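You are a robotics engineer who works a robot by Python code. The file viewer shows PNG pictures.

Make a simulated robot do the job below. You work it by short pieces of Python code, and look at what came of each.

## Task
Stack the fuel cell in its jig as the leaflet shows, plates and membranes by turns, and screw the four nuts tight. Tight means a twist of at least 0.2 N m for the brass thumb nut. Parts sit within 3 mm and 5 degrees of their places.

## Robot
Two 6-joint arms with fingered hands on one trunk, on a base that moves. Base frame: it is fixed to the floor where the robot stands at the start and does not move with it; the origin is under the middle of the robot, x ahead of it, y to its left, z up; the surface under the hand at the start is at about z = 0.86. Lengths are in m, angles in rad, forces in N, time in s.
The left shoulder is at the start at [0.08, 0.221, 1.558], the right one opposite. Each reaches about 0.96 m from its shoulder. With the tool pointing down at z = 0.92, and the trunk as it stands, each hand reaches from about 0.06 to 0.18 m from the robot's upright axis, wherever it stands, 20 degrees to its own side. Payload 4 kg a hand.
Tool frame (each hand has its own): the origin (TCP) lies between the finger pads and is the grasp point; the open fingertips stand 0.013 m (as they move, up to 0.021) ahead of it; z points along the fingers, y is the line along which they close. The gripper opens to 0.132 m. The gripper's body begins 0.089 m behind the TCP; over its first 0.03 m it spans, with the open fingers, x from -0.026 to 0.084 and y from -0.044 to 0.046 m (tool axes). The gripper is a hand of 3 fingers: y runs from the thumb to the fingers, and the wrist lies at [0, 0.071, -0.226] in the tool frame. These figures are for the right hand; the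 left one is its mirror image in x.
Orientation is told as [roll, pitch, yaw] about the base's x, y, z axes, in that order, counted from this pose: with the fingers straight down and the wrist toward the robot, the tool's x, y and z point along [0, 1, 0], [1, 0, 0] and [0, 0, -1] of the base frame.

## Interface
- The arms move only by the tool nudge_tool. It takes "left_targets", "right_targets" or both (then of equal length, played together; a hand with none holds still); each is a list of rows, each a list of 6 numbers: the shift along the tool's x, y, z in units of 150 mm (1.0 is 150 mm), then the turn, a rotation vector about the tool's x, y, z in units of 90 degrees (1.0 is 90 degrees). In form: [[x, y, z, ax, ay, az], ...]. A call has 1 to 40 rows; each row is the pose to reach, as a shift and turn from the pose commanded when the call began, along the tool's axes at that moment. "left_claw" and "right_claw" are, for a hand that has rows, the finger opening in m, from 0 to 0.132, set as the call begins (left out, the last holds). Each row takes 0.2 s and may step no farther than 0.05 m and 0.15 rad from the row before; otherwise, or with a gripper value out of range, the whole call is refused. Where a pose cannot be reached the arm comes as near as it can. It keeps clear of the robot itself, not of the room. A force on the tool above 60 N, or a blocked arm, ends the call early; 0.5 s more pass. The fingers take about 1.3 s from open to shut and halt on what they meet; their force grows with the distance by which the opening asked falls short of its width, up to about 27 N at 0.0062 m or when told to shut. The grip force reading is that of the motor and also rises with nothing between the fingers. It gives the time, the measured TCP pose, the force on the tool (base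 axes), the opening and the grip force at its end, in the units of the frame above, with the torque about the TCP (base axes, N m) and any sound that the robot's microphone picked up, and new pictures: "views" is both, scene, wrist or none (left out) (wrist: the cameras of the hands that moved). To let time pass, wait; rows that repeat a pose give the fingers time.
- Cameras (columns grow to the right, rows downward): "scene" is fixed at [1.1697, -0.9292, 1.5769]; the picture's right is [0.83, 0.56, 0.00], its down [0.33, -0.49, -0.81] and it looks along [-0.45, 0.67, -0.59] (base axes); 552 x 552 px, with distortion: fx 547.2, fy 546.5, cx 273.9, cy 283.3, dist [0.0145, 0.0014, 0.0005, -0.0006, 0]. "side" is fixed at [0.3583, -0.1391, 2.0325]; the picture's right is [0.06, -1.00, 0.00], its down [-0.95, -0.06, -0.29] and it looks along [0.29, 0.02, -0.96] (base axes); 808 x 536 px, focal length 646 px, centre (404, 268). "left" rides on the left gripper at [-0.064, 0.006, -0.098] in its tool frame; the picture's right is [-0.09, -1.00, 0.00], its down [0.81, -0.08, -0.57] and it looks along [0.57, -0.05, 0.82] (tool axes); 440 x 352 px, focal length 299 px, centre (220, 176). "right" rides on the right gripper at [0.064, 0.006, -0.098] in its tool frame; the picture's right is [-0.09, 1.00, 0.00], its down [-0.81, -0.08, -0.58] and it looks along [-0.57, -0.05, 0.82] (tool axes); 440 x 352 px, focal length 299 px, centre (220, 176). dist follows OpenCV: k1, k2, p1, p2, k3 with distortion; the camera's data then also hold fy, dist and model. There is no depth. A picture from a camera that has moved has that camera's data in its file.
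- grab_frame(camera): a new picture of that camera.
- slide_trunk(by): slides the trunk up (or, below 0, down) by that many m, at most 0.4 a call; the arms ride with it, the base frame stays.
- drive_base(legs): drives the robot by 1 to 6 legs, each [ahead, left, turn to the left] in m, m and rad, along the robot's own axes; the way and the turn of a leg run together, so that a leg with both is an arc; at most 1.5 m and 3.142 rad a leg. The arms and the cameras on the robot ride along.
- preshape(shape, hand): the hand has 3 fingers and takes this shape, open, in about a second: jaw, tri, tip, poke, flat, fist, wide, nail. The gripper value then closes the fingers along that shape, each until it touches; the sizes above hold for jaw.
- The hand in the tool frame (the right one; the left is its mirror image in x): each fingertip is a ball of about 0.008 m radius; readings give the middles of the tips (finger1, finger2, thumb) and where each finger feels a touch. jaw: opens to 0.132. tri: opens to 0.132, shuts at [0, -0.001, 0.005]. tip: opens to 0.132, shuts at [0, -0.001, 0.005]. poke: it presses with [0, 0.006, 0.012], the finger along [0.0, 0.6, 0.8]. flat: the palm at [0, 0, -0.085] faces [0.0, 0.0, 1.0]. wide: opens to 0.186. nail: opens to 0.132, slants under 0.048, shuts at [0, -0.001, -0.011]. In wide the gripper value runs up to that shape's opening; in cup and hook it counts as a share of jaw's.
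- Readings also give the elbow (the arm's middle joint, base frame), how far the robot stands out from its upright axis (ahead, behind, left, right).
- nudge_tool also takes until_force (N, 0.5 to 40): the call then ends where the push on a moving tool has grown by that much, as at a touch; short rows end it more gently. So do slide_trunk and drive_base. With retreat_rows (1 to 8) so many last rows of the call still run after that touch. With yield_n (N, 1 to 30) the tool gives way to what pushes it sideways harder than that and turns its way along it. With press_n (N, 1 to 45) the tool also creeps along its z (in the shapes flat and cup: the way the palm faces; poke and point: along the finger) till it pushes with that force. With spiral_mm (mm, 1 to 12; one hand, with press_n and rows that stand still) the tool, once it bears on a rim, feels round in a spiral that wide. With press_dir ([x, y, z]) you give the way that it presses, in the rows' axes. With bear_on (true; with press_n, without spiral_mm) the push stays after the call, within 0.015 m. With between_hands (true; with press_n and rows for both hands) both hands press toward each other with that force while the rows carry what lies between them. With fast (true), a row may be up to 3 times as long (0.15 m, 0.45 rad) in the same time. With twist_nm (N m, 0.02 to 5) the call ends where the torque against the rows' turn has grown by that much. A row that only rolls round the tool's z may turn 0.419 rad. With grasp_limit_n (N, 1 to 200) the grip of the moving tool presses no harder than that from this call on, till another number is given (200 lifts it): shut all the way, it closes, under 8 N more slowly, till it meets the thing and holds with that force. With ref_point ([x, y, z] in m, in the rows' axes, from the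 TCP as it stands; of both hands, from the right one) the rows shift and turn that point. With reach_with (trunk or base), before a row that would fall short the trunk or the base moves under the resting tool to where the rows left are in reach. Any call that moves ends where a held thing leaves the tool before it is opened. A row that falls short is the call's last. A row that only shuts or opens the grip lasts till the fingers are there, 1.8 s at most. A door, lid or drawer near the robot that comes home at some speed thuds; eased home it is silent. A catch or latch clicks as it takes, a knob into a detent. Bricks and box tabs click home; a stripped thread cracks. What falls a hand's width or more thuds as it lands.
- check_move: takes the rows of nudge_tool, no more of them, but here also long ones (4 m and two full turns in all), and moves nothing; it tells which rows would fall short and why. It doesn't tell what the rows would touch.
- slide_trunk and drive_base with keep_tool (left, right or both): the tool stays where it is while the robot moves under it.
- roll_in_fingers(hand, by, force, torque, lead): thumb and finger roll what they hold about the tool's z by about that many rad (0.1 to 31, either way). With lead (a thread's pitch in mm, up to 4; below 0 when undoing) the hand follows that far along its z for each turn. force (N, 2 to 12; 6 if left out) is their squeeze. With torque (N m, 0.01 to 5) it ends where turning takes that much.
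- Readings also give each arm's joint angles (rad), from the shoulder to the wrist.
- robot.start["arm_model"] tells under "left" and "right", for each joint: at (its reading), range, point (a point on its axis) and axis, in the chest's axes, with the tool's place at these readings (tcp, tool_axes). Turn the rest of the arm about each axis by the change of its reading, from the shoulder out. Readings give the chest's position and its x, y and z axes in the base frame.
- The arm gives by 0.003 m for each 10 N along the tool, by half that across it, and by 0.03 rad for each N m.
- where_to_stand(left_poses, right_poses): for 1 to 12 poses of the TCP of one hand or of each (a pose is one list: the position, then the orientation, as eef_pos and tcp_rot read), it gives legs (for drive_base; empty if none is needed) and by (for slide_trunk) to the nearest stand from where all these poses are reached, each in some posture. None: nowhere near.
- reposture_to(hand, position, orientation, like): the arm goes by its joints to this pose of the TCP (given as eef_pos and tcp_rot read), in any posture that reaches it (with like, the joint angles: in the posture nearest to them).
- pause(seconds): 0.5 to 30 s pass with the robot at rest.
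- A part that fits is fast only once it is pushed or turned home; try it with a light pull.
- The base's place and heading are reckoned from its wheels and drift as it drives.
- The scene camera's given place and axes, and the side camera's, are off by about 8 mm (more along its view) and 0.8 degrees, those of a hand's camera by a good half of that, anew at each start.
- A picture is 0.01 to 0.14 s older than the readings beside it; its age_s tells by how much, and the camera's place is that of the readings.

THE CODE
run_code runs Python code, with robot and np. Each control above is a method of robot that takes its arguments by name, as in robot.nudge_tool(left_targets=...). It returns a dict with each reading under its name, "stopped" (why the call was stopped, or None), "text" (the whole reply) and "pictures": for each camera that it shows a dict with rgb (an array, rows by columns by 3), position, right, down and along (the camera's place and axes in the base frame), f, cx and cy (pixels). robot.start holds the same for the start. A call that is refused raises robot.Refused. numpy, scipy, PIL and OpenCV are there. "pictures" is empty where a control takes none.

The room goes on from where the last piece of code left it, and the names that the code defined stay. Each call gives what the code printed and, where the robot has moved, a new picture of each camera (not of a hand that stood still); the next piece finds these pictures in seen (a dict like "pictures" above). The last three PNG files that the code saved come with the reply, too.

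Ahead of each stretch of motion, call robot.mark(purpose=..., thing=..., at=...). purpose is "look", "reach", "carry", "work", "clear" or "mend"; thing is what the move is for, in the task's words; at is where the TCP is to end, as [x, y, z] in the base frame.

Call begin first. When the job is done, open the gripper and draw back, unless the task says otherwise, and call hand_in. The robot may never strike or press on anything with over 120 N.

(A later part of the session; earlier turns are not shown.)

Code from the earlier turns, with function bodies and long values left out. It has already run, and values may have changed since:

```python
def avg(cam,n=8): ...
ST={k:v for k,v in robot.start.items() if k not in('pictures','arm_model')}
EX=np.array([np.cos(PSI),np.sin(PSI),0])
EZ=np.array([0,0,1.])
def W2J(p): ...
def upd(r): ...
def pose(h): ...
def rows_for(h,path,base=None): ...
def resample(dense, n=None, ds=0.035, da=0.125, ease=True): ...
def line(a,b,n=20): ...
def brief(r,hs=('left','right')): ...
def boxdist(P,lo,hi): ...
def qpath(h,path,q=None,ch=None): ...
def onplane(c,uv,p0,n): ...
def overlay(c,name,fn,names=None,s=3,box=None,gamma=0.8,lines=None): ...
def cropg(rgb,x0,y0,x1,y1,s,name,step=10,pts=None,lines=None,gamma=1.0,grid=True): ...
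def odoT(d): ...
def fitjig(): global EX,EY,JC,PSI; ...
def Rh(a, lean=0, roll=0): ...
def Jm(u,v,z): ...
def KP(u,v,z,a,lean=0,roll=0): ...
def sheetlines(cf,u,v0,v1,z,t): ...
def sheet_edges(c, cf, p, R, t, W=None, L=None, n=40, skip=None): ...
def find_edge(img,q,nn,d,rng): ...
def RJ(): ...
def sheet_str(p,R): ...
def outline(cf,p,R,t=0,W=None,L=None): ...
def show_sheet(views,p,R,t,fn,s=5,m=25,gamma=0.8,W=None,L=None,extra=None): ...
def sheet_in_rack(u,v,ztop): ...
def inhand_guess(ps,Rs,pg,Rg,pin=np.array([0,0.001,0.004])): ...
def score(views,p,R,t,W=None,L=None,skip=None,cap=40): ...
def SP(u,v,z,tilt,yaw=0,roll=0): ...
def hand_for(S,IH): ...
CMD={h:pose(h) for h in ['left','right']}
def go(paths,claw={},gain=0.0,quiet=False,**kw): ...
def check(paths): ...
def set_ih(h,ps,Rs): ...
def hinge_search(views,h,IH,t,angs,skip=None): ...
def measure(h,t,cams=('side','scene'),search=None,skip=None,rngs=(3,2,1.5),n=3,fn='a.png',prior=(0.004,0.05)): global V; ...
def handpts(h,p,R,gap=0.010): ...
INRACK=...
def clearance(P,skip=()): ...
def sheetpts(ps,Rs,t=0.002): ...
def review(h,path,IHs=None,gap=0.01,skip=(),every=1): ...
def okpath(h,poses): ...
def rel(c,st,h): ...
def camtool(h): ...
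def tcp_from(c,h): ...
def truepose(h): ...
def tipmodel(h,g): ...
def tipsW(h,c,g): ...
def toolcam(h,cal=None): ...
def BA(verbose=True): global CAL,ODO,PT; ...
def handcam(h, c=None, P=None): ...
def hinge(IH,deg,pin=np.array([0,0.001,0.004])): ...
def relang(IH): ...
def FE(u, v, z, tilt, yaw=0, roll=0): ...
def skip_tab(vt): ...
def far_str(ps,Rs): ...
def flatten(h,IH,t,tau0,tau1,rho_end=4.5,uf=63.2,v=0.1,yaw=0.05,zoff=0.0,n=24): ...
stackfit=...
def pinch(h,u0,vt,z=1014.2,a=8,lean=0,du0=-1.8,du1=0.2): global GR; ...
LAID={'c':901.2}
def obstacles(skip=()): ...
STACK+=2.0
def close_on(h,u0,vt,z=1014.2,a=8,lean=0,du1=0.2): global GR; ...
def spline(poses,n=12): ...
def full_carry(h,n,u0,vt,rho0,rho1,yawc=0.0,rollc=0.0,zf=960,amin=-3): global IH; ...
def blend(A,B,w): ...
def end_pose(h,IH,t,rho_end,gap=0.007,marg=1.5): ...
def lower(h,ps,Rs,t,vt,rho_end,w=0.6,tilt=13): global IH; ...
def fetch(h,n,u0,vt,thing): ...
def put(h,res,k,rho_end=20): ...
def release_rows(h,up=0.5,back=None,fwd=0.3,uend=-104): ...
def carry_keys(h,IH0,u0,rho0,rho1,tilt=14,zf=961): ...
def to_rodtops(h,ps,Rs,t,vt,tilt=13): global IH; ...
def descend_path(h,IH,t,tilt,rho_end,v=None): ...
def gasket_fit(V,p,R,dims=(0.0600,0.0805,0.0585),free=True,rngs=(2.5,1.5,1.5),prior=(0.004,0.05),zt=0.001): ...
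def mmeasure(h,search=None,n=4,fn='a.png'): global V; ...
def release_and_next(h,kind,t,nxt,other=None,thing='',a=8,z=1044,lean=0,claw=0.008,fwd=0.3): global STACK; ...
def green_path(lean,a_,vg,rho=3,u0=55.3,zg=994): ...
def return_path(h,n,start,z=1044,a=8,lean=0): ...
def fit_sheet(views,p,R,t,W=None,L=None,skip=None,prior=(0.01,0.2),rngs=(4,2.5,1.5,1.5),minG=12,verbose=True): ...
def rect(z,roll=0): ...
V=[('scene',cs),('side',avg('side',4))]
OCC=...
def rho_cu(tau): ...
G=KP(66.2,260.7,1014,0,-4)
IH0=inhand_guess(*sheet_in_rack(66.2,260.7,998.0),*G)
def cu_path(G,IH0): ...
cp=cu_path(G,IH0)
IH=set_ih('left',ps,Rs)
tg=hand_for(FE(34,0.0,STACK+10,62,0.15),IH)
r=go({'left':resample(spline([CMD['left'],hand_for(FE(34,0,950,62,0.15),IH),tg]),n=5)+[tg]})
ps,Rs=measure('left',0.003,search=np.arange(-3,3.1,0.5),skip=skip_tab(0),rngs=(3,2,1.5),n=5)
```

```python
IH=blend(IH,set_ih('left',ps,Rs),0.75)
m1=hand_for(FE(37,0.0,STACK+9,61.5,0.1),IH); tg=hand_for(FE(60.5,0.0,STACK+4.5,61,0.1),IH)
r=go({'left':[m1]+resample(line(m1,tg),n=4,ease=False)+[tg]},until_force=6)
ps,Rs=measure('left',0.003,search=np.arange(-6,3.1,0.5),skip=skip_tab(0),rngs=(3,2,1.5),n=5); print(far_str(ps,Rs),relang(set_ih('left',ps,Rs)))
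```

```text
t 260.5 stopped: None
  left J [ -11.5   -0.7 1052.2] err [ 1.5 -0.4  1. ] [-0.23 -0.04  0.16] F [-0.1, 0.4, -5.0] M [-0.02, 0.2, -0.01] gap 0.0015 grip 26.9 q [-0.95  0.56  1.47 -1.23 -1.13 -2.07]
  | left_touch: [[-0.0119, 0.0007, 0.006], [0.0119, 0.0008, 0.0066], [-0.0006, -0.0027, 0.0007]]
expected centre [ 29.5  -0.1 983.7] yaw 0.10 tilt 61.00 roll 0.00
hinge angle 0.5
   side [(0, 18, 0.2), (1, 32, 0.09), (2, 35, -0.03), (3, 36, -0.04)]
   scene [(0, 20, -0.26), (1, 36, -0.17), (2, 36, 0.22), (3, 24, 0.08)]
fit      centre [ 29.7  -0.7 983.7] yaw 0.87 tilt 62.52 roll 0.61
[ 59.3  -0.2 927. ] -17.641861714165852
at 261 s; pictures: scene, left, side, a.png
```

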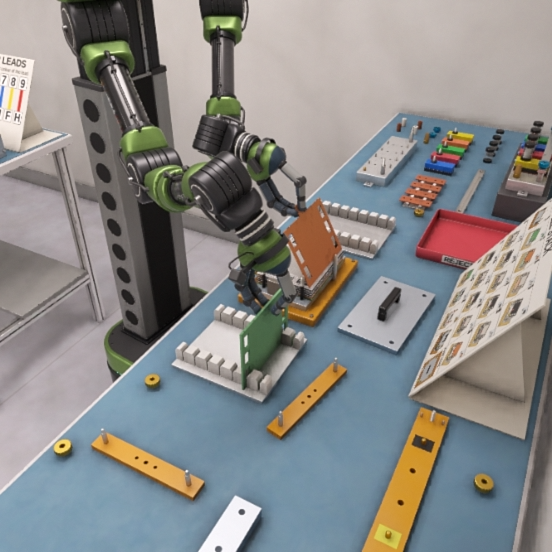

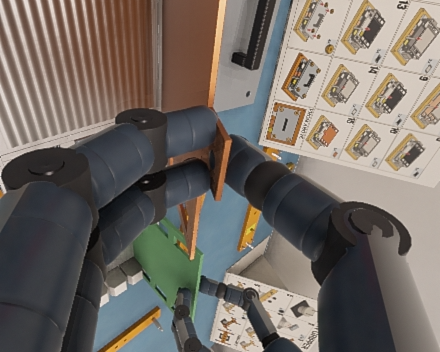

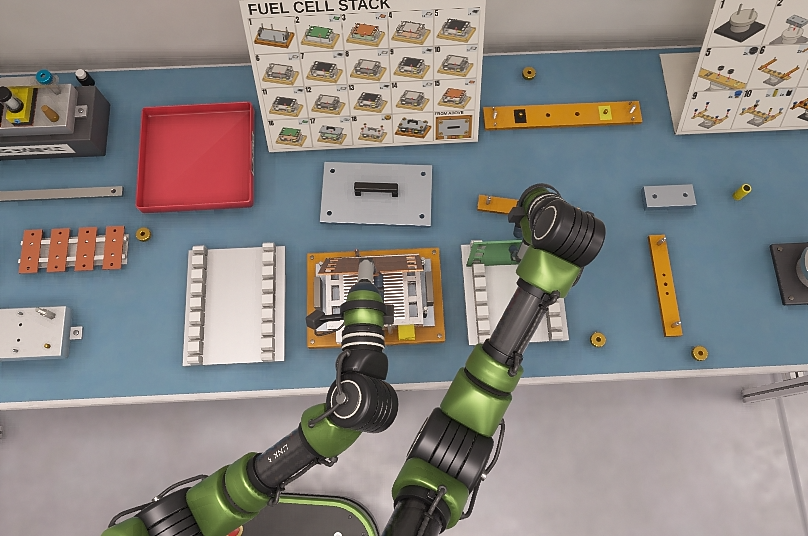

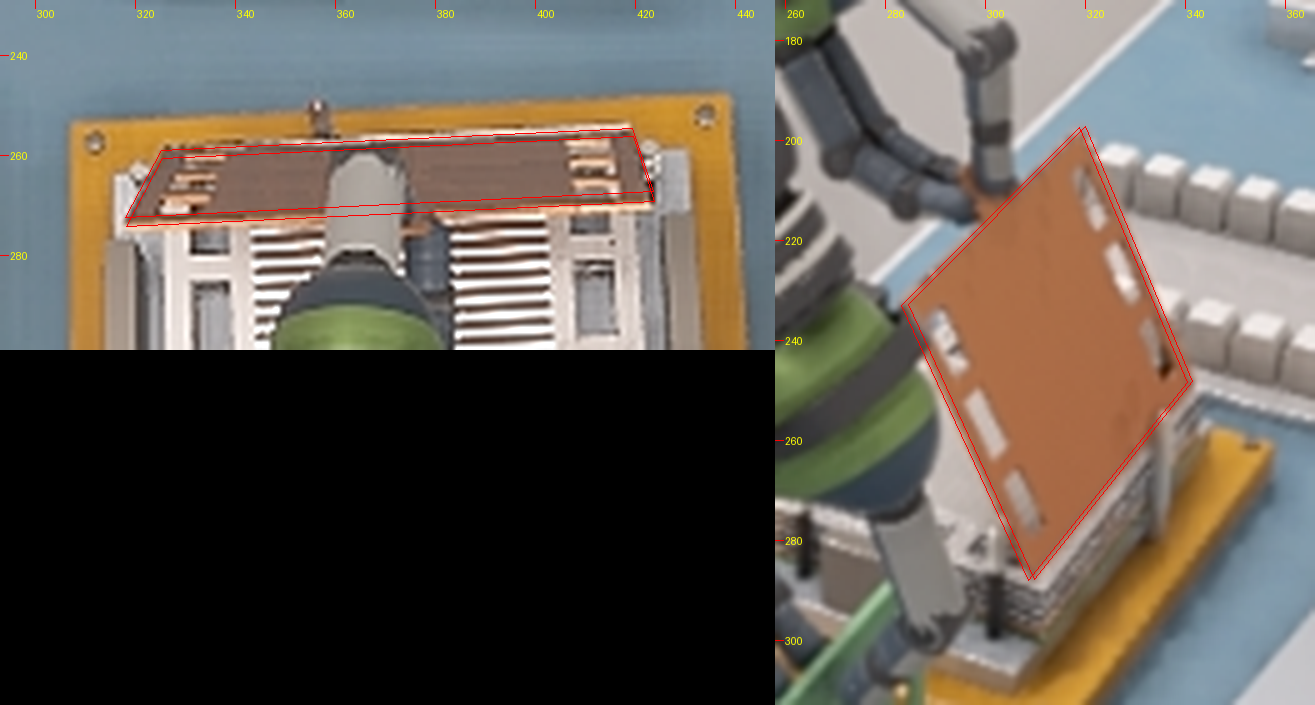

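```python
IH=blend(IH,set_ih('left',ps,Rs),0.5)
D=flatten('left',IH,3.0,61,18.5,rho_end=7,uf=63.0,v=0.1,yaw=0.15)
fp=resample([CMD['left']]+D,ds=0.010,da=0.06,ease=False)
print(len(fp)); review('left',fp,gap=0.002,every=3)
if check({'left':fp}):
    r=go({'left':fp},until_force=8); IH=hinge(IH,7-relang(IH))
    ps,Rs=measure('left',0.003,search=np.arange(-4,4.1,0.5),skip=skip_tab(0),rngs=(3,2,1.5),n=5); print(far_str(ps,Rs),relang(set_ih('left',ps,Rs)))
```

```text
12
0 [ -17.    0. 1044.] [-0.95  0.54  1.47 -1.25 -1.11 -2.04] marg 0.90 j4  hand (83.6, 'pinN') 
3 [ -39.    0. 1026.] [-0.99  0.48  1.49 -1.33 -1.1  -1.98] marg 0.88 j0  hand (62.2, 'pinN') 
6 [ -57.    0. 1005.] [-1.03  0.43  1.48 -1.41 -1.1  -1.9 ] marg 0.84 j0  hand (40.4, 'pinN') 
9 [-69.   0. 982.] [-1.06  0.39  1.4  -1.62 -1.09 -1.71] marg 0.80 j0  hand (18.9, 'pinN') 
11 [-75.   0. 966.] [-1.08  0.37  1.31 -1.8  -1.12 -1.54] marg 0.78 j0  hand (7.1, 'pinN') 
every row is in reach
t 265.3 stopped: None
  left J [-72.6  -1.9 966.2] err [ 2.  -1.9 -0.2] [ 0.13 -0.06  0.23] F [-0.2, 1.2, -1.7] M [0.0, 0.02, 0.02] gap 0.0016 grip 27.0 q [-1.09  0.37  1.3  -1.81 -1.13 -1.54]
  | left_touch: [[-0.0111, 0.0008, 0.0043], [0.0119, 0.0013, 0.0041], [0.0003, -0.0012, 0.003]]
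expected centre [  1.8  -0.1 944.9] yaw 0.15 tilt 18.50 roll -0.00
hinge angle 0.5
   side [(0, 24, -0.2), (1, 31, -0.05), (2, 20, -0.68), (3, 34, -0.13)]
   scene [(0, 5, -0.13), (1, 26, -0.28), (2, 36, -0.06), (3, 3, 0.69)]
fit      centre [  3.    0.2 943.2] yaw -0.22 tilt 17.44 roll -0.00
[ 64.1  -0.  924. ] 8.057313593232335
at 265 s; pictures: scene, left, side, a.png
```

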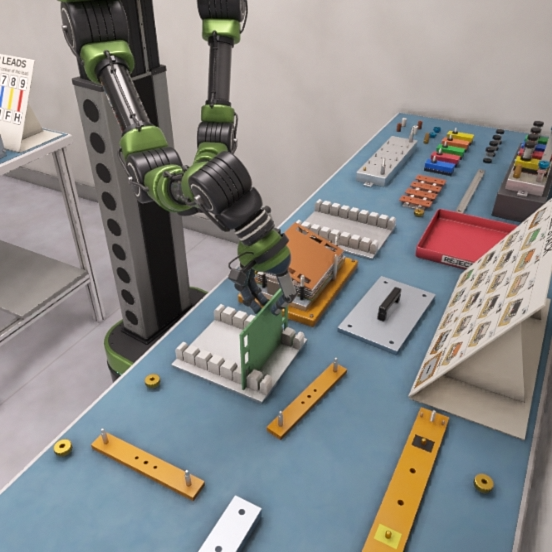

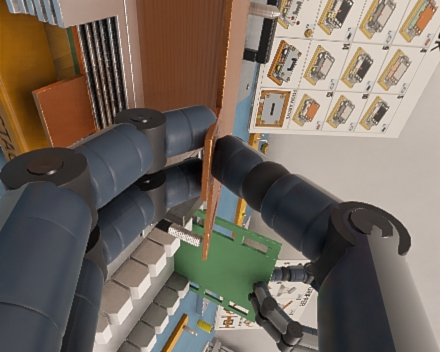

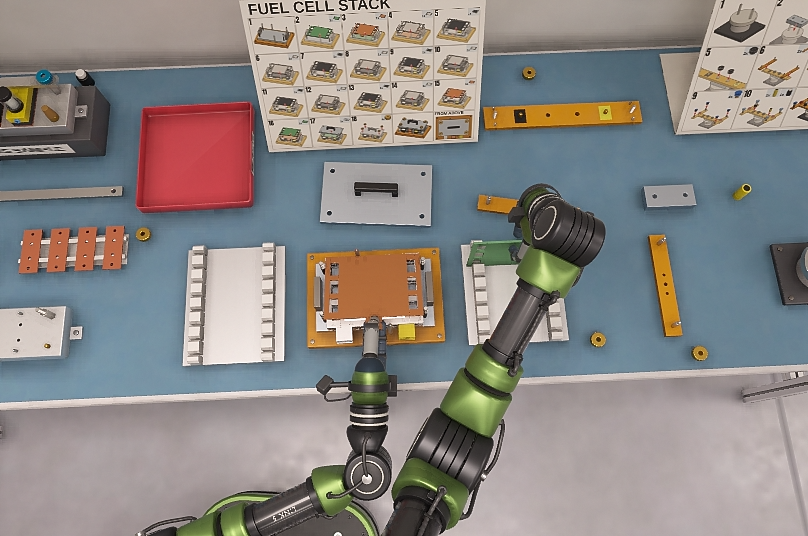

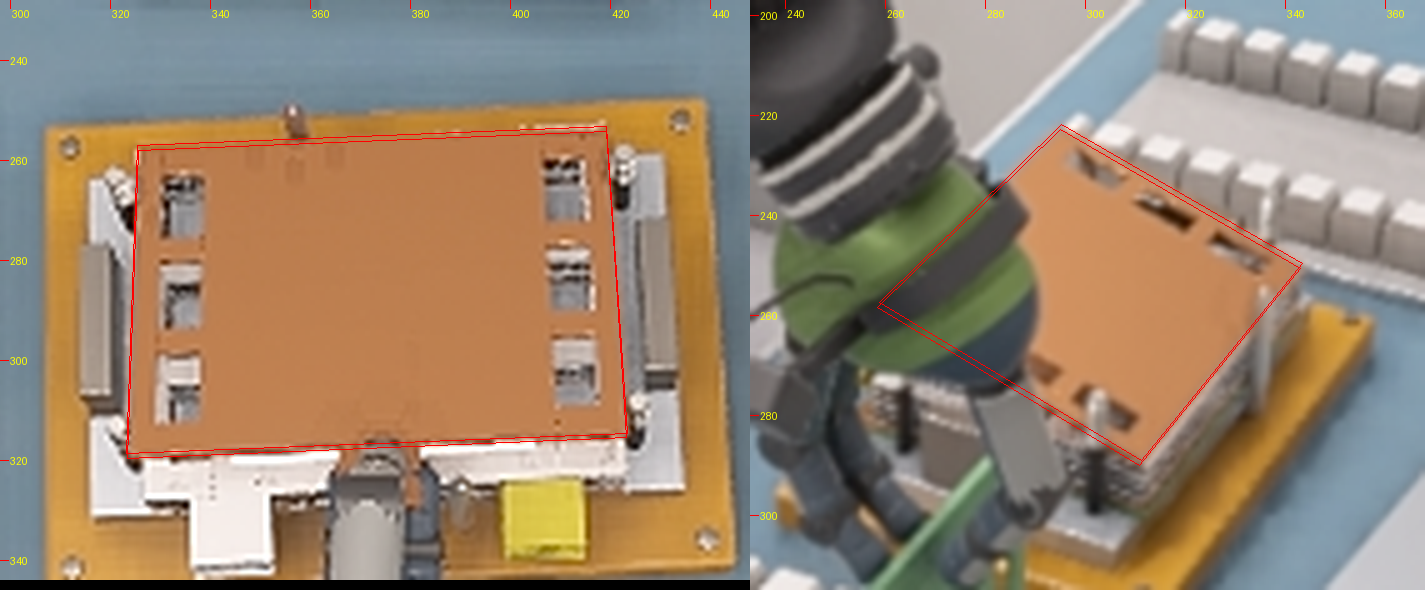

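```python
IH=blend(IH,set_ih('left',ps,Rs),0.6)
for tau in (10,8,6,4,3,2,1):
    P=flatten('left',IH,3.0,tau,tau,rho_end=7,uf=63.7,v=0.0,yaw=0.15,n=1)[0]
    print(tau,(W2J(P[0])*1000).round(1),clearance(handpts('left',*P,0.003)),clearance(handpts('left',*P,0.009)),clearance(handpts('left',*P,0.009),skip=('pinN',)),qpath('left',[P]).round(2))
print(relang(IH))
```

```text
10 [-79.1  -0.5 947.5] (3.4, 'pinN') (3.9, 'pinN') (9.1, 'stack') [[-1.1   0.38  1.14 -2.01 -1.2  -1.33  0.  ]]
8 [-79.8  -0.5 942.6] (3.6, 'pinN') (4.0, 'pinN') (6.8, 'stack') [[-1.1   0.39  1.09 -2.06 -1.23 -1.28  0.  ]]
6 [-80.3  -0.5 937.6] (3.6, 'pinN') (4.0, 'pinN') (5.6, 'stack') [[-1.1   0.4   1.04 -2.11 -1.26 -1.23  0.  ]]
4 [-80.6  -0.5 932.5] (2.7, 'laidtab_c') (1.3, 'laidtab_c') (1.3, 'laidtab_c') [[-1.1   0.41  0.98 -2.16 -1.29 -1.18  0.  ]]
3 [-80.7  -0.5 930. ] (0.5, 'laidtab_c') (-1.4, 'laidtab_c') (-1.4, 'laidtab_c') [[-1.1   0.42  0.94 -2.18 -1.31 -1.15  0.  ]]
2 [-80.7  -0.5 927.5] (-1.7, 'laidtab_c') (-4.0, 'laidtab_c') (-4.0, 'laidtab_c') [[-1.09  0.43  0.91 -2.2  -1.33 -1.13  0.  ]]
1 [-80.7  -0.5 925. ] (-4.4, 'laidtab_c') (-6.2, 'laidtab_c') (-6.2, 'laidtab_c') [[-1.09  0.44  0.87 -2.23 -1.36 -1.1   0.  ]]
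7.634581553535088
at 265 s; pictures: none, as the robot has not moved
```

```python
for rho in (12,16,19):
  for tau in (4,3,2,1.5):
    P=hand_for(FE(63.7,0,STACK+1.5,tau,0.15),hinge(IH,rho-relang(IH)))
    print(rho,tau,(W2J(P[0])*1000).round(1),clearance(handpts('left',*P,0.003)),clearance(handpts('left',*P,0.009)))
```

```text
12 4 [-80.3  -0.5 932.8] (3.9, 'pinN') (2.9, 'laidtab_c')
12 3 [-80.5  -0.5 930.3] (2.4, 'laidtab_c') (0.3, 'laidtab_c')
12 2 [-80.5  -0.5 927.8] (-0.2, 'laidtab_c') (-2.1, 'laidtab_c')
12 1.5 [-80.6  -0.5 926.5] (-1.5, 'laidtab_c') (-3.3, 'laidtab_c')
16 4 [-80.2  -0.5 933.1] (4.2, 'pinN') (4.5, 'laidtab_c')
16 3 [-80.3  -0.5 930.5] (3.9, 'laidtab_c') (2.0, 'laidtab_c')
16 2 [-80.4  -0.5 928. ] (1.3, 'laidtab_c') (-0.4, 'laidtab_c')
16 1.5 [-80.4  -0.5 926.8] (0.0, 'laidtab_c') (-1.5, 'laidtab_c')
19 4 [-80.1  -0.5 933.2] (4.5, 'pinN') (5.2, 'pinN')
19 3 [-80.2  -0.5 930.7] (4.5, 'pinN') (3.3, 'laidtab_c')
19 2 [-80.3  -0.5 928.2] (2.4, 'laidtab_c') (0.9, 'laidtab_c')
19 1.5 [-80.3  -0.5 927. ] (1.2, 'laidtab_c') (-0.3, 'laidtab_c')
at 265 s; pictures: none, as the robot has not moved
```

```python
r0=relang(IH)
D=[hand_for(FE(63.7,0,STACK+1.5,tau,0.15),hinge(IH,(16-r0)*s)) for tau,s in zip(np.linspace(17.8,3.0,12),np.linspace(0,1,12))]
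fp=resample([CMD['left']]+D[1:],ds=0.007,da=0.06,ease=False)
if check({'left':fp}):
    r=go({'left':fp},until_force=7); IH=hinge(IH,16-relang(IH))
    ps,Rs=measure('left',0.003,search=np.arange(-4,4.1,0.5),skip=skip_tab(0),rngs=(3,2,1.5),n=5); print(far_str(ps,Rs),relang(set_ih('left',ps,Rs)))
print({k:v for k,v in ST.items() if not k.startswith(('left','right'))})
```

```text
every row is in reach
t 267.3 stopped: None
  left J [-77.8  -2.8 930.9] err [ 2.5 -2.3  0.4] [ 0.21 -0.16  0.1 ] F [-0.9, 0.1, -1.9] M [-0.05, -0.01, 0.03] gap 0.0022 grip 26.5 q [-1.1   0.39  1.09 -2.01 -1.21 -1.31]
  | left_touch: [[-0.0119, 0.0022, 0.0034], [0.0123, 0.0023, 0.0035], [0.0007, -0.0013, 0.0031]]
expected centre [ -0.2  -0.2 928. ] yaw 0.15 tilt 3.00 roll -0.00
hinge angle 0.0
   side [(0, 12, -0.73), (1, 40, -0.07), (2, 36, 0.01), (3, 35, -0.01)]
   scene [(0, 1, -0.54), (1, 38, -0.05), (2, 34, -0.02), (3, 8, 0.37)]
fit      centre [  0.9   0.3 925.9] yaw 0.53 tilt 1.97 roll 0.09
[ 64.9   0.9 923.7] 17.03482769001608
{'stopped': None, 'text': 'clock: 0.0\nleft_eef_pos: [0.5691, 0.3993, 0.942]\nleft_tcp_rot: [0.0, 0.002, 0.001]\nleft_ft_force: [0.0, -0.2, 0.2]\nleft_moment: [-0.01, 0.0, 0.0]\nleft_finger_gap: 0.132\nleft_grip_force: 0.1\nleft_shape: jaw\nleft_fingertips: [[-0.0119, 0.0744, 0.0055], [0.0114, 0.0744, 0.0049], [-0.0003, -0.0749, 0.0034]]\nleft_joint angles: [0.311, 0.656, 0.0, 0.688, -0.218, -2.007, -0.333]\nleft_elbow: [0.3256, 0.2989, 1.2837]\nright_eef_pos: [0.5997, -0.2209, 0.9434]\nright_tcp_rot: [0.0, 0.002, -0.001]\nright_ft_force: [0.2, 0.2, 0.1]\nright_moment: [-0.02, 0.03, -0.01]\nright_finger_gap: 0.1319\nright_grip_force: 0.1\nright_shape: jaw\nright_fingertips: [[0.0112, 0.0749, 0.0059], [-0.0123, 0.0741, 0.0043], [-0.0004, -0.074, 0.0039]]\nright_joint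 angles: [0.0, 0.677, 0.0, 0.651, 0.0, -2.023, 0.0]\nright_elbow: [0.3436, -0.2205, 1.2876]\ntrunk travel left (down, up): [-0.811, 0.029]\nrobot x, y, heading: [-0.0001, -0.0005, -0.003]\nstands out: [0.726, 0.29, 0.449, 0.292]\nchest position: [0.0057, 0.0012, 1.5577]\nchest axes: [[1.0, 0.0, -0.0035], [0.0, 1.0, -0.0005], [0.0035, 0.0005, 1.0]]', 'clock': 267.3, 'trunk travel left (down, up)': [-0.591, 0.249], 'robot x, y, heading': [0.0314, 0.1487, 0.001], 'stands out': [0.772, 0.29, 0.314, 0.567], 'chest position': [0.0355, 0.1457, 1.3381], 'chest axes': [[1.0, 0.0002, -0.0026], [-0.0002, 1.0, 0.0021], [0.0026, -0.0021, 1.0]], 'stopped in row 5 (right hand)': "the force on the tool changed by as much as was asked; the commanded pose now lies on the row's line, as far along as the tool got"}
at 267 s; pictures: scene, left, side, a.png
```

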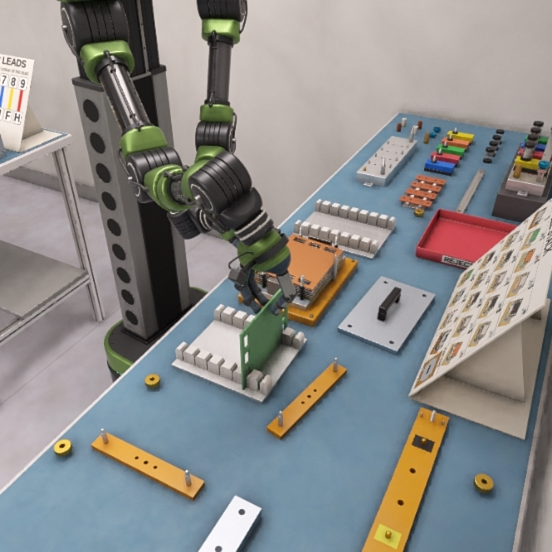

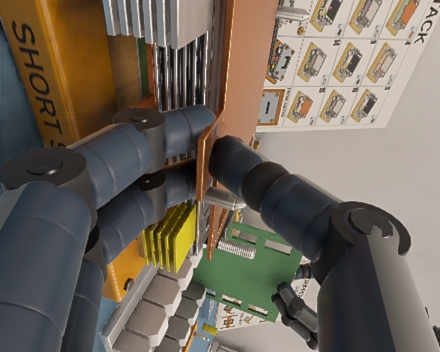

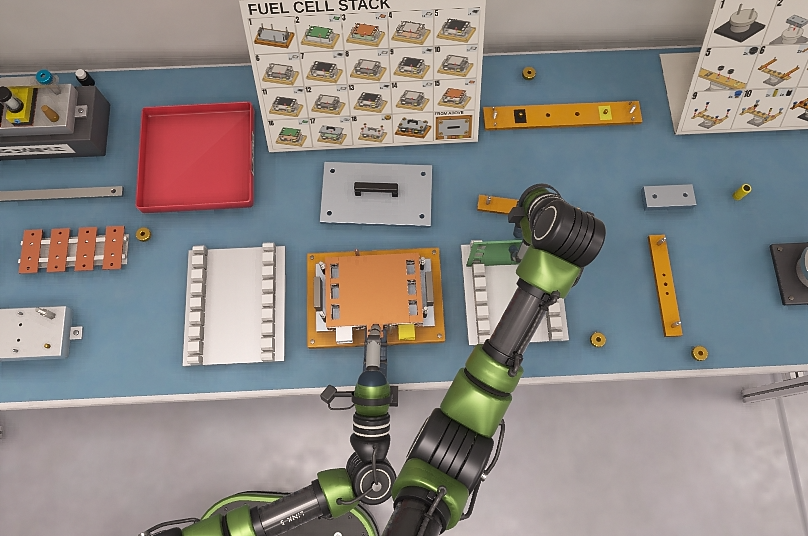

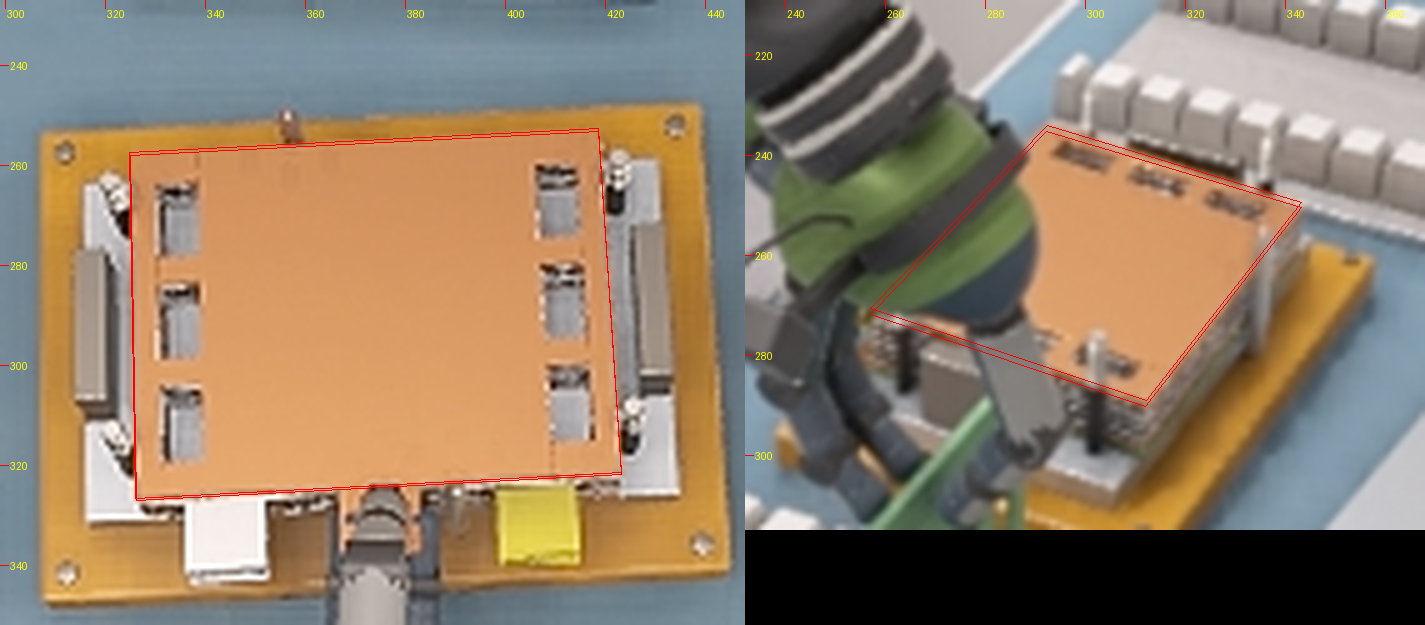

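```python
p,R=CMD['left']
rel_=[(p+EX*du/1000+EZ*dz/1000,R) for du,dz in [(0,0.3),(-0.8,0.3),(-5,-0.5),(-11,-1.5),(-17,-2),(-23,-1)]]
print([clearance(handpts('left',*x,0.009)) for x in rel_])
K=[rel_[-1],KP(-112,14,985,60,-2),KP(-100,110,1045,38),KP(-70,225,1070,15)]
ret=resample(spline(K),ds=0.037,da=0.125)
print([clearance(handpts('left',*x,0.009))[0] for x in ret])
if check({'left':rel_+ret}):
    robot.mark(purpose="clear",thing="second copper sheet",at=list(map(float,ret[-1][0])))
    r=go({'left':rel_+ret},claw={'left':0.009}); STACK+=3.0; LAID['c']=STACK
    stackfit(0.003,0)
```

```text
[(2.3, 'laidtab_c'), (2.7, 'laidtab_c'), (3.7, 'laidtab_c'), (5.5, 'laidtab_c'), (7.6, 'laidtab_c'), (11.9, 'laidtab_c')]
[22.7, 34.4, 51.0, 70.9, 79.6, 88.1, 97.5, 112.9, 132.3, 148.6, 156.4]
every row is in reach
t 272.4 stopped: None
  left J [ -68.7  222.9 1068.5] err [ 1.3 -2.1 -1.5] [ 0.06 -0.3   0.08] F [0.8, 0.0, 0.0] M [0.03, 0.02, 0.02] gap 0.0097 grip 0.0 q [-0.63  0.4   2.14 -0.59 -1.7  -2.75]
   side [(0, 14, -0.69), (1, 39, -0.04), (2, 37, -0.06), (3, 35, -0.18)]
   scene [(1, 30, -0.27), (2, 40, -0.08), (3, 3, 0.78)]
laid centre [  0.9   0.5 922.4] yaw 0.94 tilt 0.45 roll 0.88
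at 272 s; pictures: scene, left, side, a.png
```

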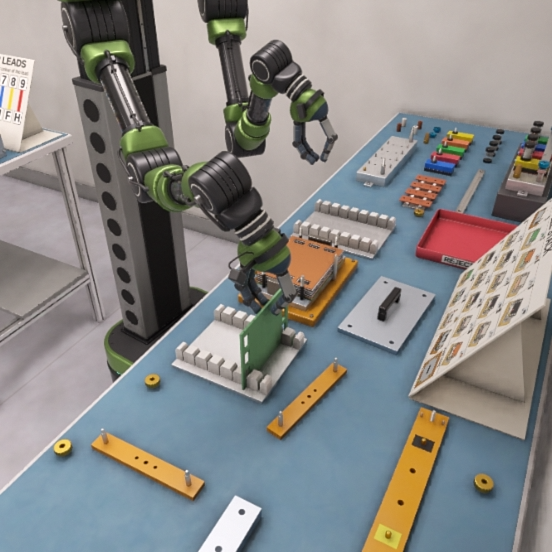

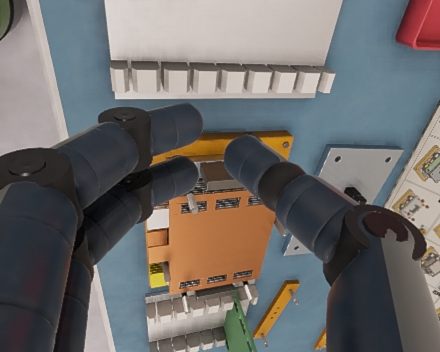

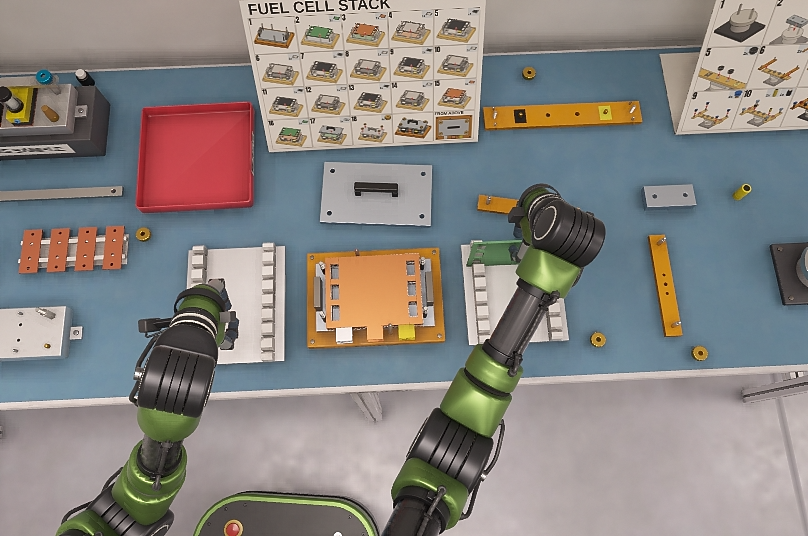

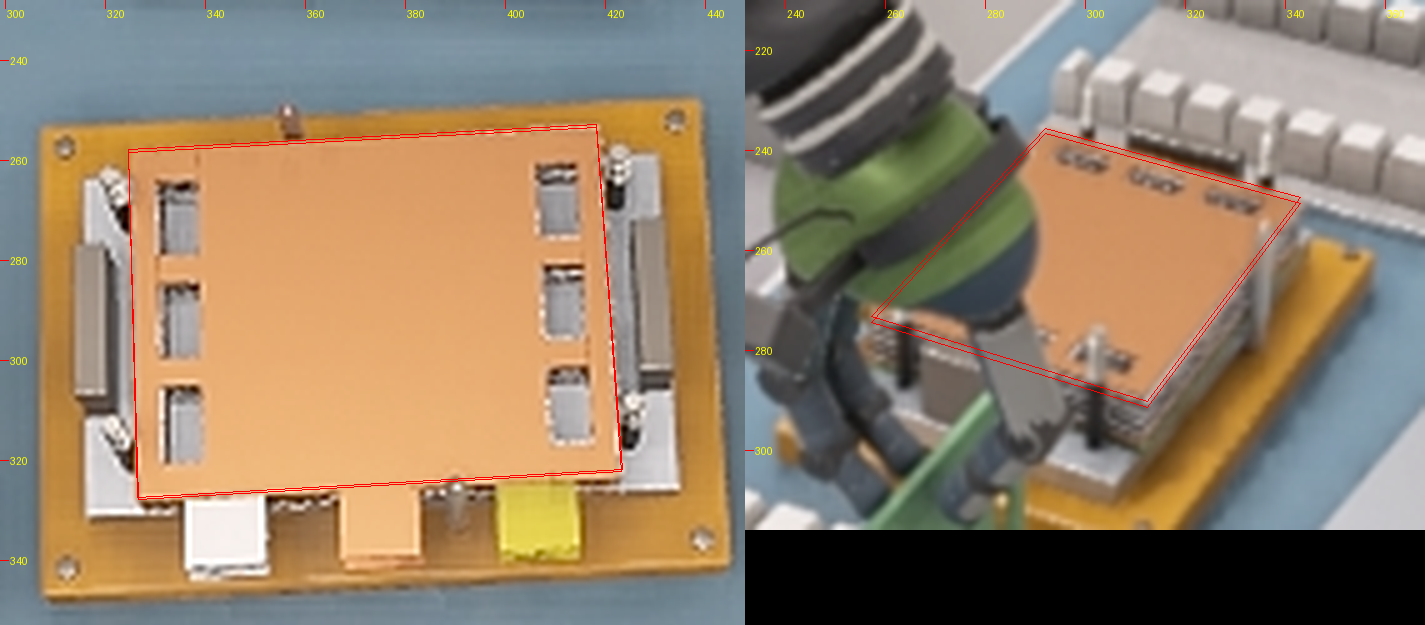

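```python
cr=avg('right',8); cropg(cr['rgb'],220,200,350,340,8,'b.png',gamma=0.8)
G=KP(54.3,-254.5,993,0,5); IHg=inhand_guess(*sheet_in_rack(54.3,-258.5,998.0),*G)
def green_path(G,IHg,rho=3):
    u0=54.3; vg=-254.5
    K=[G,KP(u0,vg,1003,-2,5),KP(u0,vg,1022,-4,5),KP(u0-3,vg+2,1045,-2,5)]
    F=[(u0+14,-205,962,78,rho),(u0+30,-110,972,56,rho-2),(80,-42,974,32,rho-4),(62,0,965,13,rho-5)]
    K+=[hand_for(FE(*f[:4],0.25 if i==3 else 0),hinge(IHg,f[4]-relang(IHg))) for i,f in enumerate(F)]
    D=spline(K); b=resample(D[36:],ds=0.032,da=0.105,ease=False); last=b[-1]; b=b[:-1]+resample(line(b[-2],last),n=3,ease=False)[1:]
    return [D[7],D[15],D[24],D[36]]+b
gp=green_path(G,IHg); review('right',[G]+gp,hinge(IHg,-6),gap=0.004,skip=('g1',)); check({'right':[G]+gp})
```

```text
0 [  54. -254.  993.] [ 0.45  0.82  1.19  0.41 -1.43  2.68] marg 0.32 j5  hand (85.0, 'rackR') (-1.0, 'rackR')
1 [  54. -254.  999.] [ 0.44  0.84  1.17  0.4  -1.45  2.69] marg 0.32 j5  hand (90.7, 'rackR') (-1.0, 'rackR')
2 [  54. -254. 1007.] [ 0.44  0.86  1.15  0.38 -1.47  2.7 ] marg 0.31 j5  hand (99.8, 'rackR') (-1.0, 'rackR')
3 [  54. -254. 1022.] [ 0.44  0.89  1.14  0.37 -1.51  2.71] marg 0.29 j5  hand (114.7, 'rackR') (5.8, 'rackR')
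4 [  51. -252. 1045.] [ 0.44  0.89  1.22  0.39 -1.55  2.73] marg 0.27 j5  hand (137.3, 'rackR') (28.1, 'rackR')
5 [  48. -233. 1069.] [ 0.43  0.84  1.38  0.42 -1.58  2.77] marg 0.23 j5  hand (160.5, 'rackR') (48.9, 'stack')
6 [  45. -206. 1082.] [ 0.41  0.76  1.54  0.44 -1.57  2.81] marg 0.19 j5  hand (150.8, 'rod45-90') (30.6, 'rod45-90')
7 [  39. -180. 1082.] [ 0.4   0.67  1.69  0.47 -1.51  2.84] marg 0.16 j5  hand (135.3, 'rod45-90') (9.2, 'rod45-90')
8 [  33. -155. 1080.] [ 0.38  0.57  1.82  0.49 -1.44  2.86] marg 0.14 j5  hand (122.6, 'rod45-90') (13.1, 'rod45-90')
9 [  26. -131. 1078.] [ 0.36  0.47  1.94  0.5  -1.35  2.86] marg 0.14 j5  hand (113.8, 'rod45-90') (18.5, 'rod45-90')
10 [  18. -110. 1075.] [ 0.34  0.37  2.03  0.52 -1.24  2.86] marg 0.15 j5  hand (109.4, 'rod45-90') (23.4, 'rod45-90')
11 [  10.  -92. 1071.] [ 0.32  0.27  2.1   0.55 -1.11  2.83] marg 0.17 j5  hand (105.1, 'rod-45-90') (27.1, 'rod45-90')
12 [   1.  -76. 1064.] [ 0.31  0.16  2.16  0.6  -0.96  2.78] marg 0.23 j5  hand (93.8, 'rod-45-90') (26.1, 'pinF')
13 [  -8.  -61. 1056.] [ 0.29  0.06  2.19  0.68 -0.8   2.69] marg 0.32 j5  hand (82.6, 'rod-45-90') (19.0, 'pinF')
14 [ -18.  -47. 1046.] [ 0.27 -0.05  2.19  0.81 -0.64  2.53] marg 0.37 j2  hand (73.7, 'rod-45-90') (18.2, 'pinF')
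15 [ -28.  -33. 1036.] [ 0.25 -0.14  2.18  1.06 -0.48  2.27] marg 0.39 j2  hand (65.3, 'pinN') (17.9, 'pinF')
16 [ -37.  -20. 1024.] [ 0.23 -0.21  2.14  1.5  -0.39  1.8 ] marg 0.43 j2  hand (48.4, 'pinN') (16.6, 'pinF')
17 [ -47.   -8. 1010.] [ 0.2  -0.27  2.07  2.07 -0.4   1.22] marg 0.49 j2  hand (31.3, 'pinN') (13.6, 'rod45-90')
18 [-54.  -0. 999.] [ 0.18 -0.3   2.01  2.37 -0.48  0.91] marg 0.49 j3  hand (21.4, 'pinN') (9.0, 'rod45-90')
19 [-58.   3. 994.] [ 0.17 -0.31  1.98  2.48 -0.53  0.79] marg 0.38 j3  hand (17.9, 'pinN') (5.6, 'rod4590')
every row is in reach
at 272 s; pictures: scene, side, b.png
```

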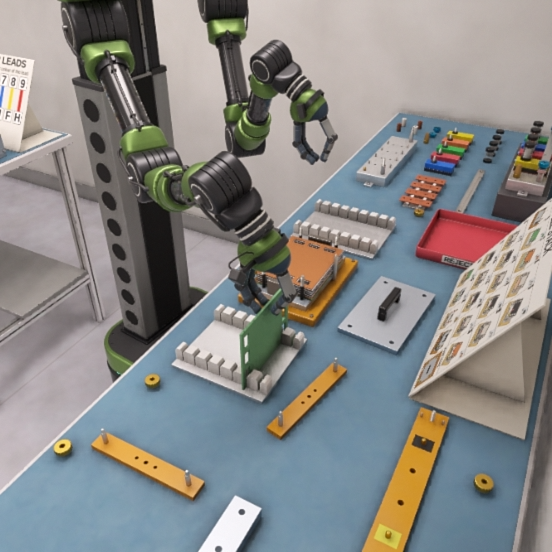

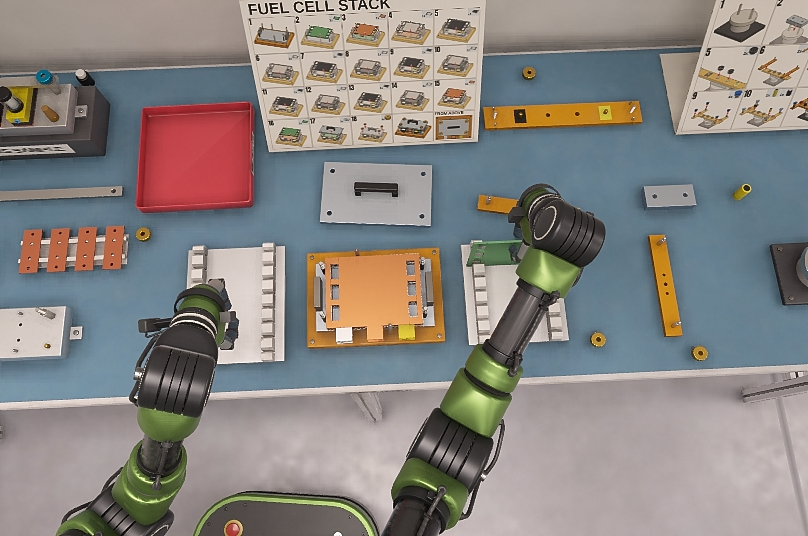

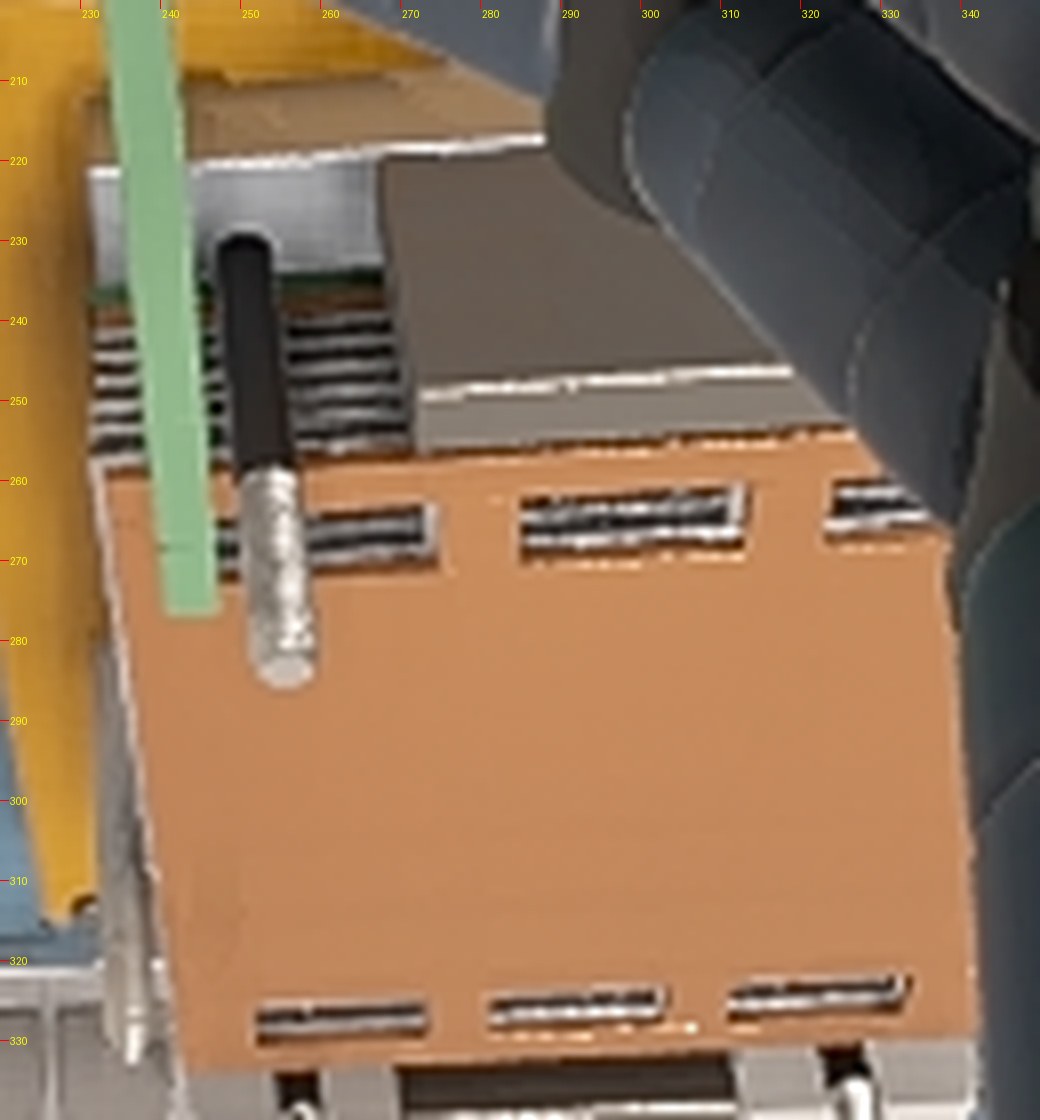

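```python
def green_path(G,IHg,rho=3):
    u0=54.3; vg=-254.5
    K=[G,KP(u0,vg,1003,-2,5),KP(u0,vg,1022,-4,5),KP(u0-3,vg+2,1045,-2,5)]
    F=[(u0+14,-208,965,78,rho),(u0+30,-110,974,56,rho-2),(80,-42,976,32,rho-4),(62,0,967,13,rho-5)]
    K+=[hand_for(FE(*f[:4],0.25 if i==3 else 0),hinge(IHg,f[4]-relang(IHg))) for i,f in enumerate(F)]
    D=spline(K); b=resample(D[36:],ds=0.032,da=0.105,ease=False); last=b[-1]; b=b[:-1]+resample(line(b[-2],last),n=3,ease=False)[1:]
    return [D[7],D[15],D[24],D[36]]+b
gp=green_path(G,IHg)
robot.mark(purpose="reach",thing="top green sheet",at=list(map(float,G[0])))
r=go({'right':[G]*3},claw={'right':0.0}); GR=CMD['right']
if len(r.get('right_touch',[]))==3 and r['right_grip_force']>22 and check({'right':gp}):
    INRACK.pop('g1',None); OCC={}
    robot.mark(purpose="carry",thing="top green sheet",at=list(map(float,Jm(-58,3,949))))
    r=go({'right':gp+[gp[-1]]}); IH=hinge(IHg,-2)
    ps,Rs=measure('right',0.004,search=np.arange(-8,8.1,0.5),skip=skip_tab(3),rngs=(4,3,2,1.5),n=5); print(far_str(ps,Rs),relang(set_ih('right',ps,Rs)))
```

```text
t 273.5 stopped: None
  right J [  53.8 -254.9  993.1] err [-0.5 -0.4  0.1] [-0.13  0.06 -0.22] F [-1.1, -0.2, -0.8] M [-0.03, 0.05, 0.03] gap 0.0009 grip 26.7 q [ 0.45  0.8   1.22  0.41 -1.44  2.69]
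  | right_touch: [[0.0113, 0.0009, 0.0056], [-0.0116, 0.0015, 0.0045], [-0.0001, -0.0026, 0.003]]
every row is in reach
t 278.0 stopped: None
  right J [-56.7   2.8 995. ] err [ 1.  -0.6 -0.5] [-0.21  0.1  -0.44] F [0.6, 0.4, -0.4] M [0.02, 0.06, -0.01] gap 0.0009 grip 27.1 q [ 0.17 -0.32  2.    2.49 -0.52  0.78]
  | right_touch: [[0.0122, 0.0013, 0.0052], [-0.0105, 0.0003, 0.005], [0.0, -0.0032, 0.0029]]
expected centre [ -0.4  -0.3 981.4] yaw 0.25 tilt 13.00 roll -0.00
hinge angle 3.0
   side [(0, 27, -0.06), (1, 40, 0.06), (2, 35, -0.05), (3, 38, -0.1)]
   scene [(0, 26, 0.13), (1, 40, -0.09), (2, 20, 1.07), (3, 40, 0.15)]
fit      centre [  4.6  -1.  987.8] yaw 0.49 tilt 10.30 roll -0.30
[ 67.5  -0.4 976.3] 0.7078750755434191
at 278 s; pictures: scene, right, side, a.png
```

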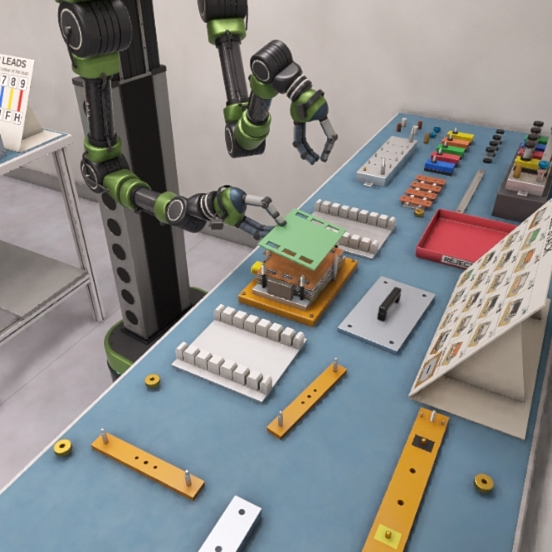

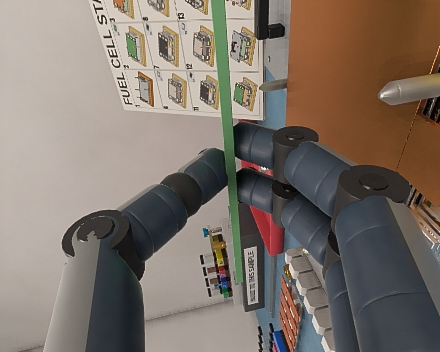

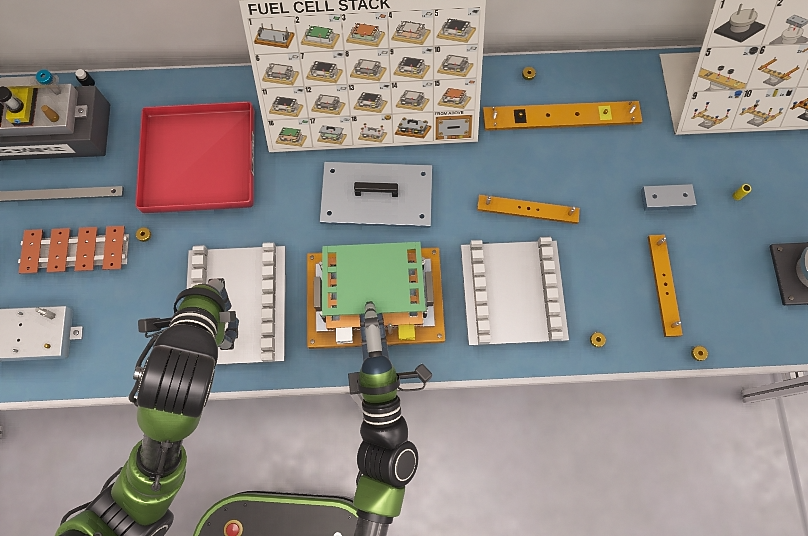

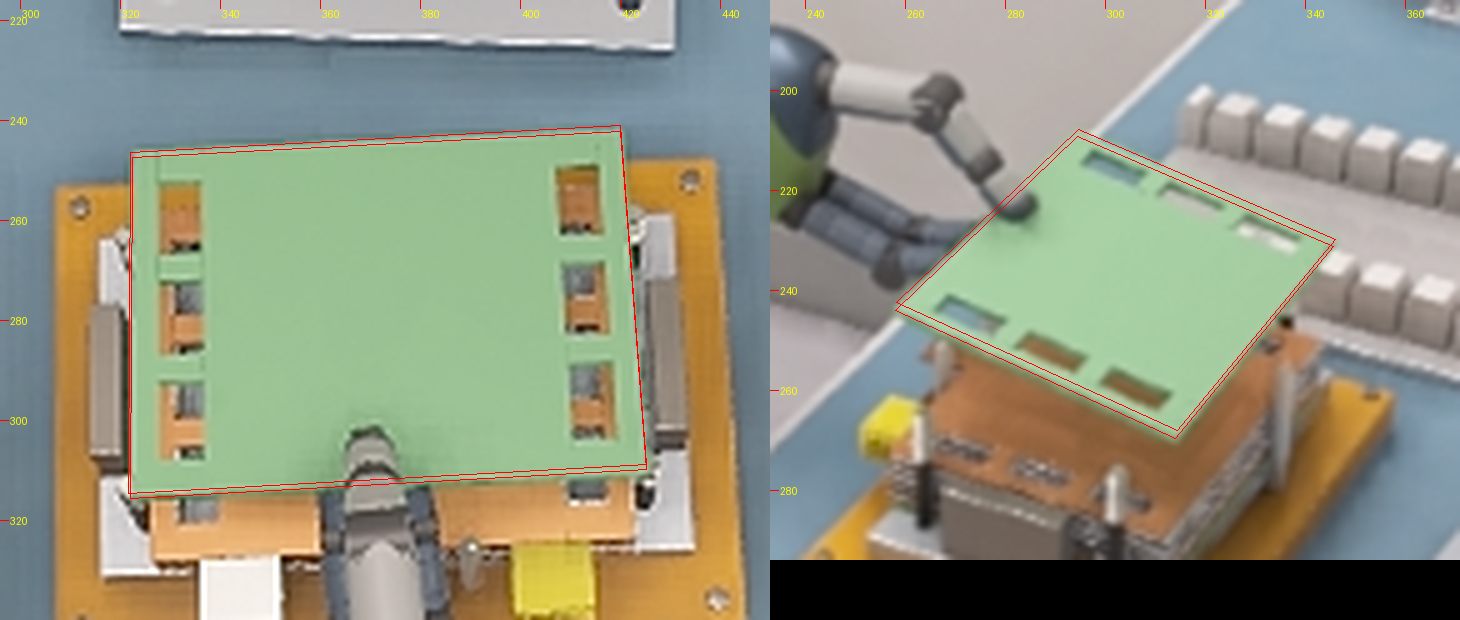

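```python
def topfit(V,ps,Rs,t,skip=None,rngs=(2.5,1.5,1.5),prior=(0.004,0.05),fn='a.png'):
    a,b=fit_sheet(V,ps+Rs[:,2]*t/2,Rs,0.0002,rngs=rngs,skip=skip,prior=prior); a=a-b[:,2]*t/2; print('topfit',sheet_str(a,b),far_str(a,b)); show_sheet(V,a,b,t,fn); return a,b
ps2,Rs2=topfit(V,ps-EZ*0.003+EX*0.001,Rs,0.004,skip_tab(3))
p,R=CMD['right']; print('pinch point off the sheet plane',(p+R@np.array([0,-0.001,0.004])-ps2)@Rs2*1000, relang(set_ih('right',ps2,Rs2)))
```

```text
side [(0, 28, -0.07), (1, 40, -0.13), (2, 34, -0.41), (3, 32, -0.22)]
   scene [(0, 3, -1.37), (1, 30, 0.23), (2, 33, 0.16), (3, 38, -0.04)]
topfit centre [  4.8  -0.9 983.2] yaw -0.13 tilt 8.64 roll -0.97 [ 68.1  -1.  973.5]
pinch point off the sheet plane [-59.6707   4.5515   3.7318] 2.374856950899009
at 278 s; pictures: a.png
```

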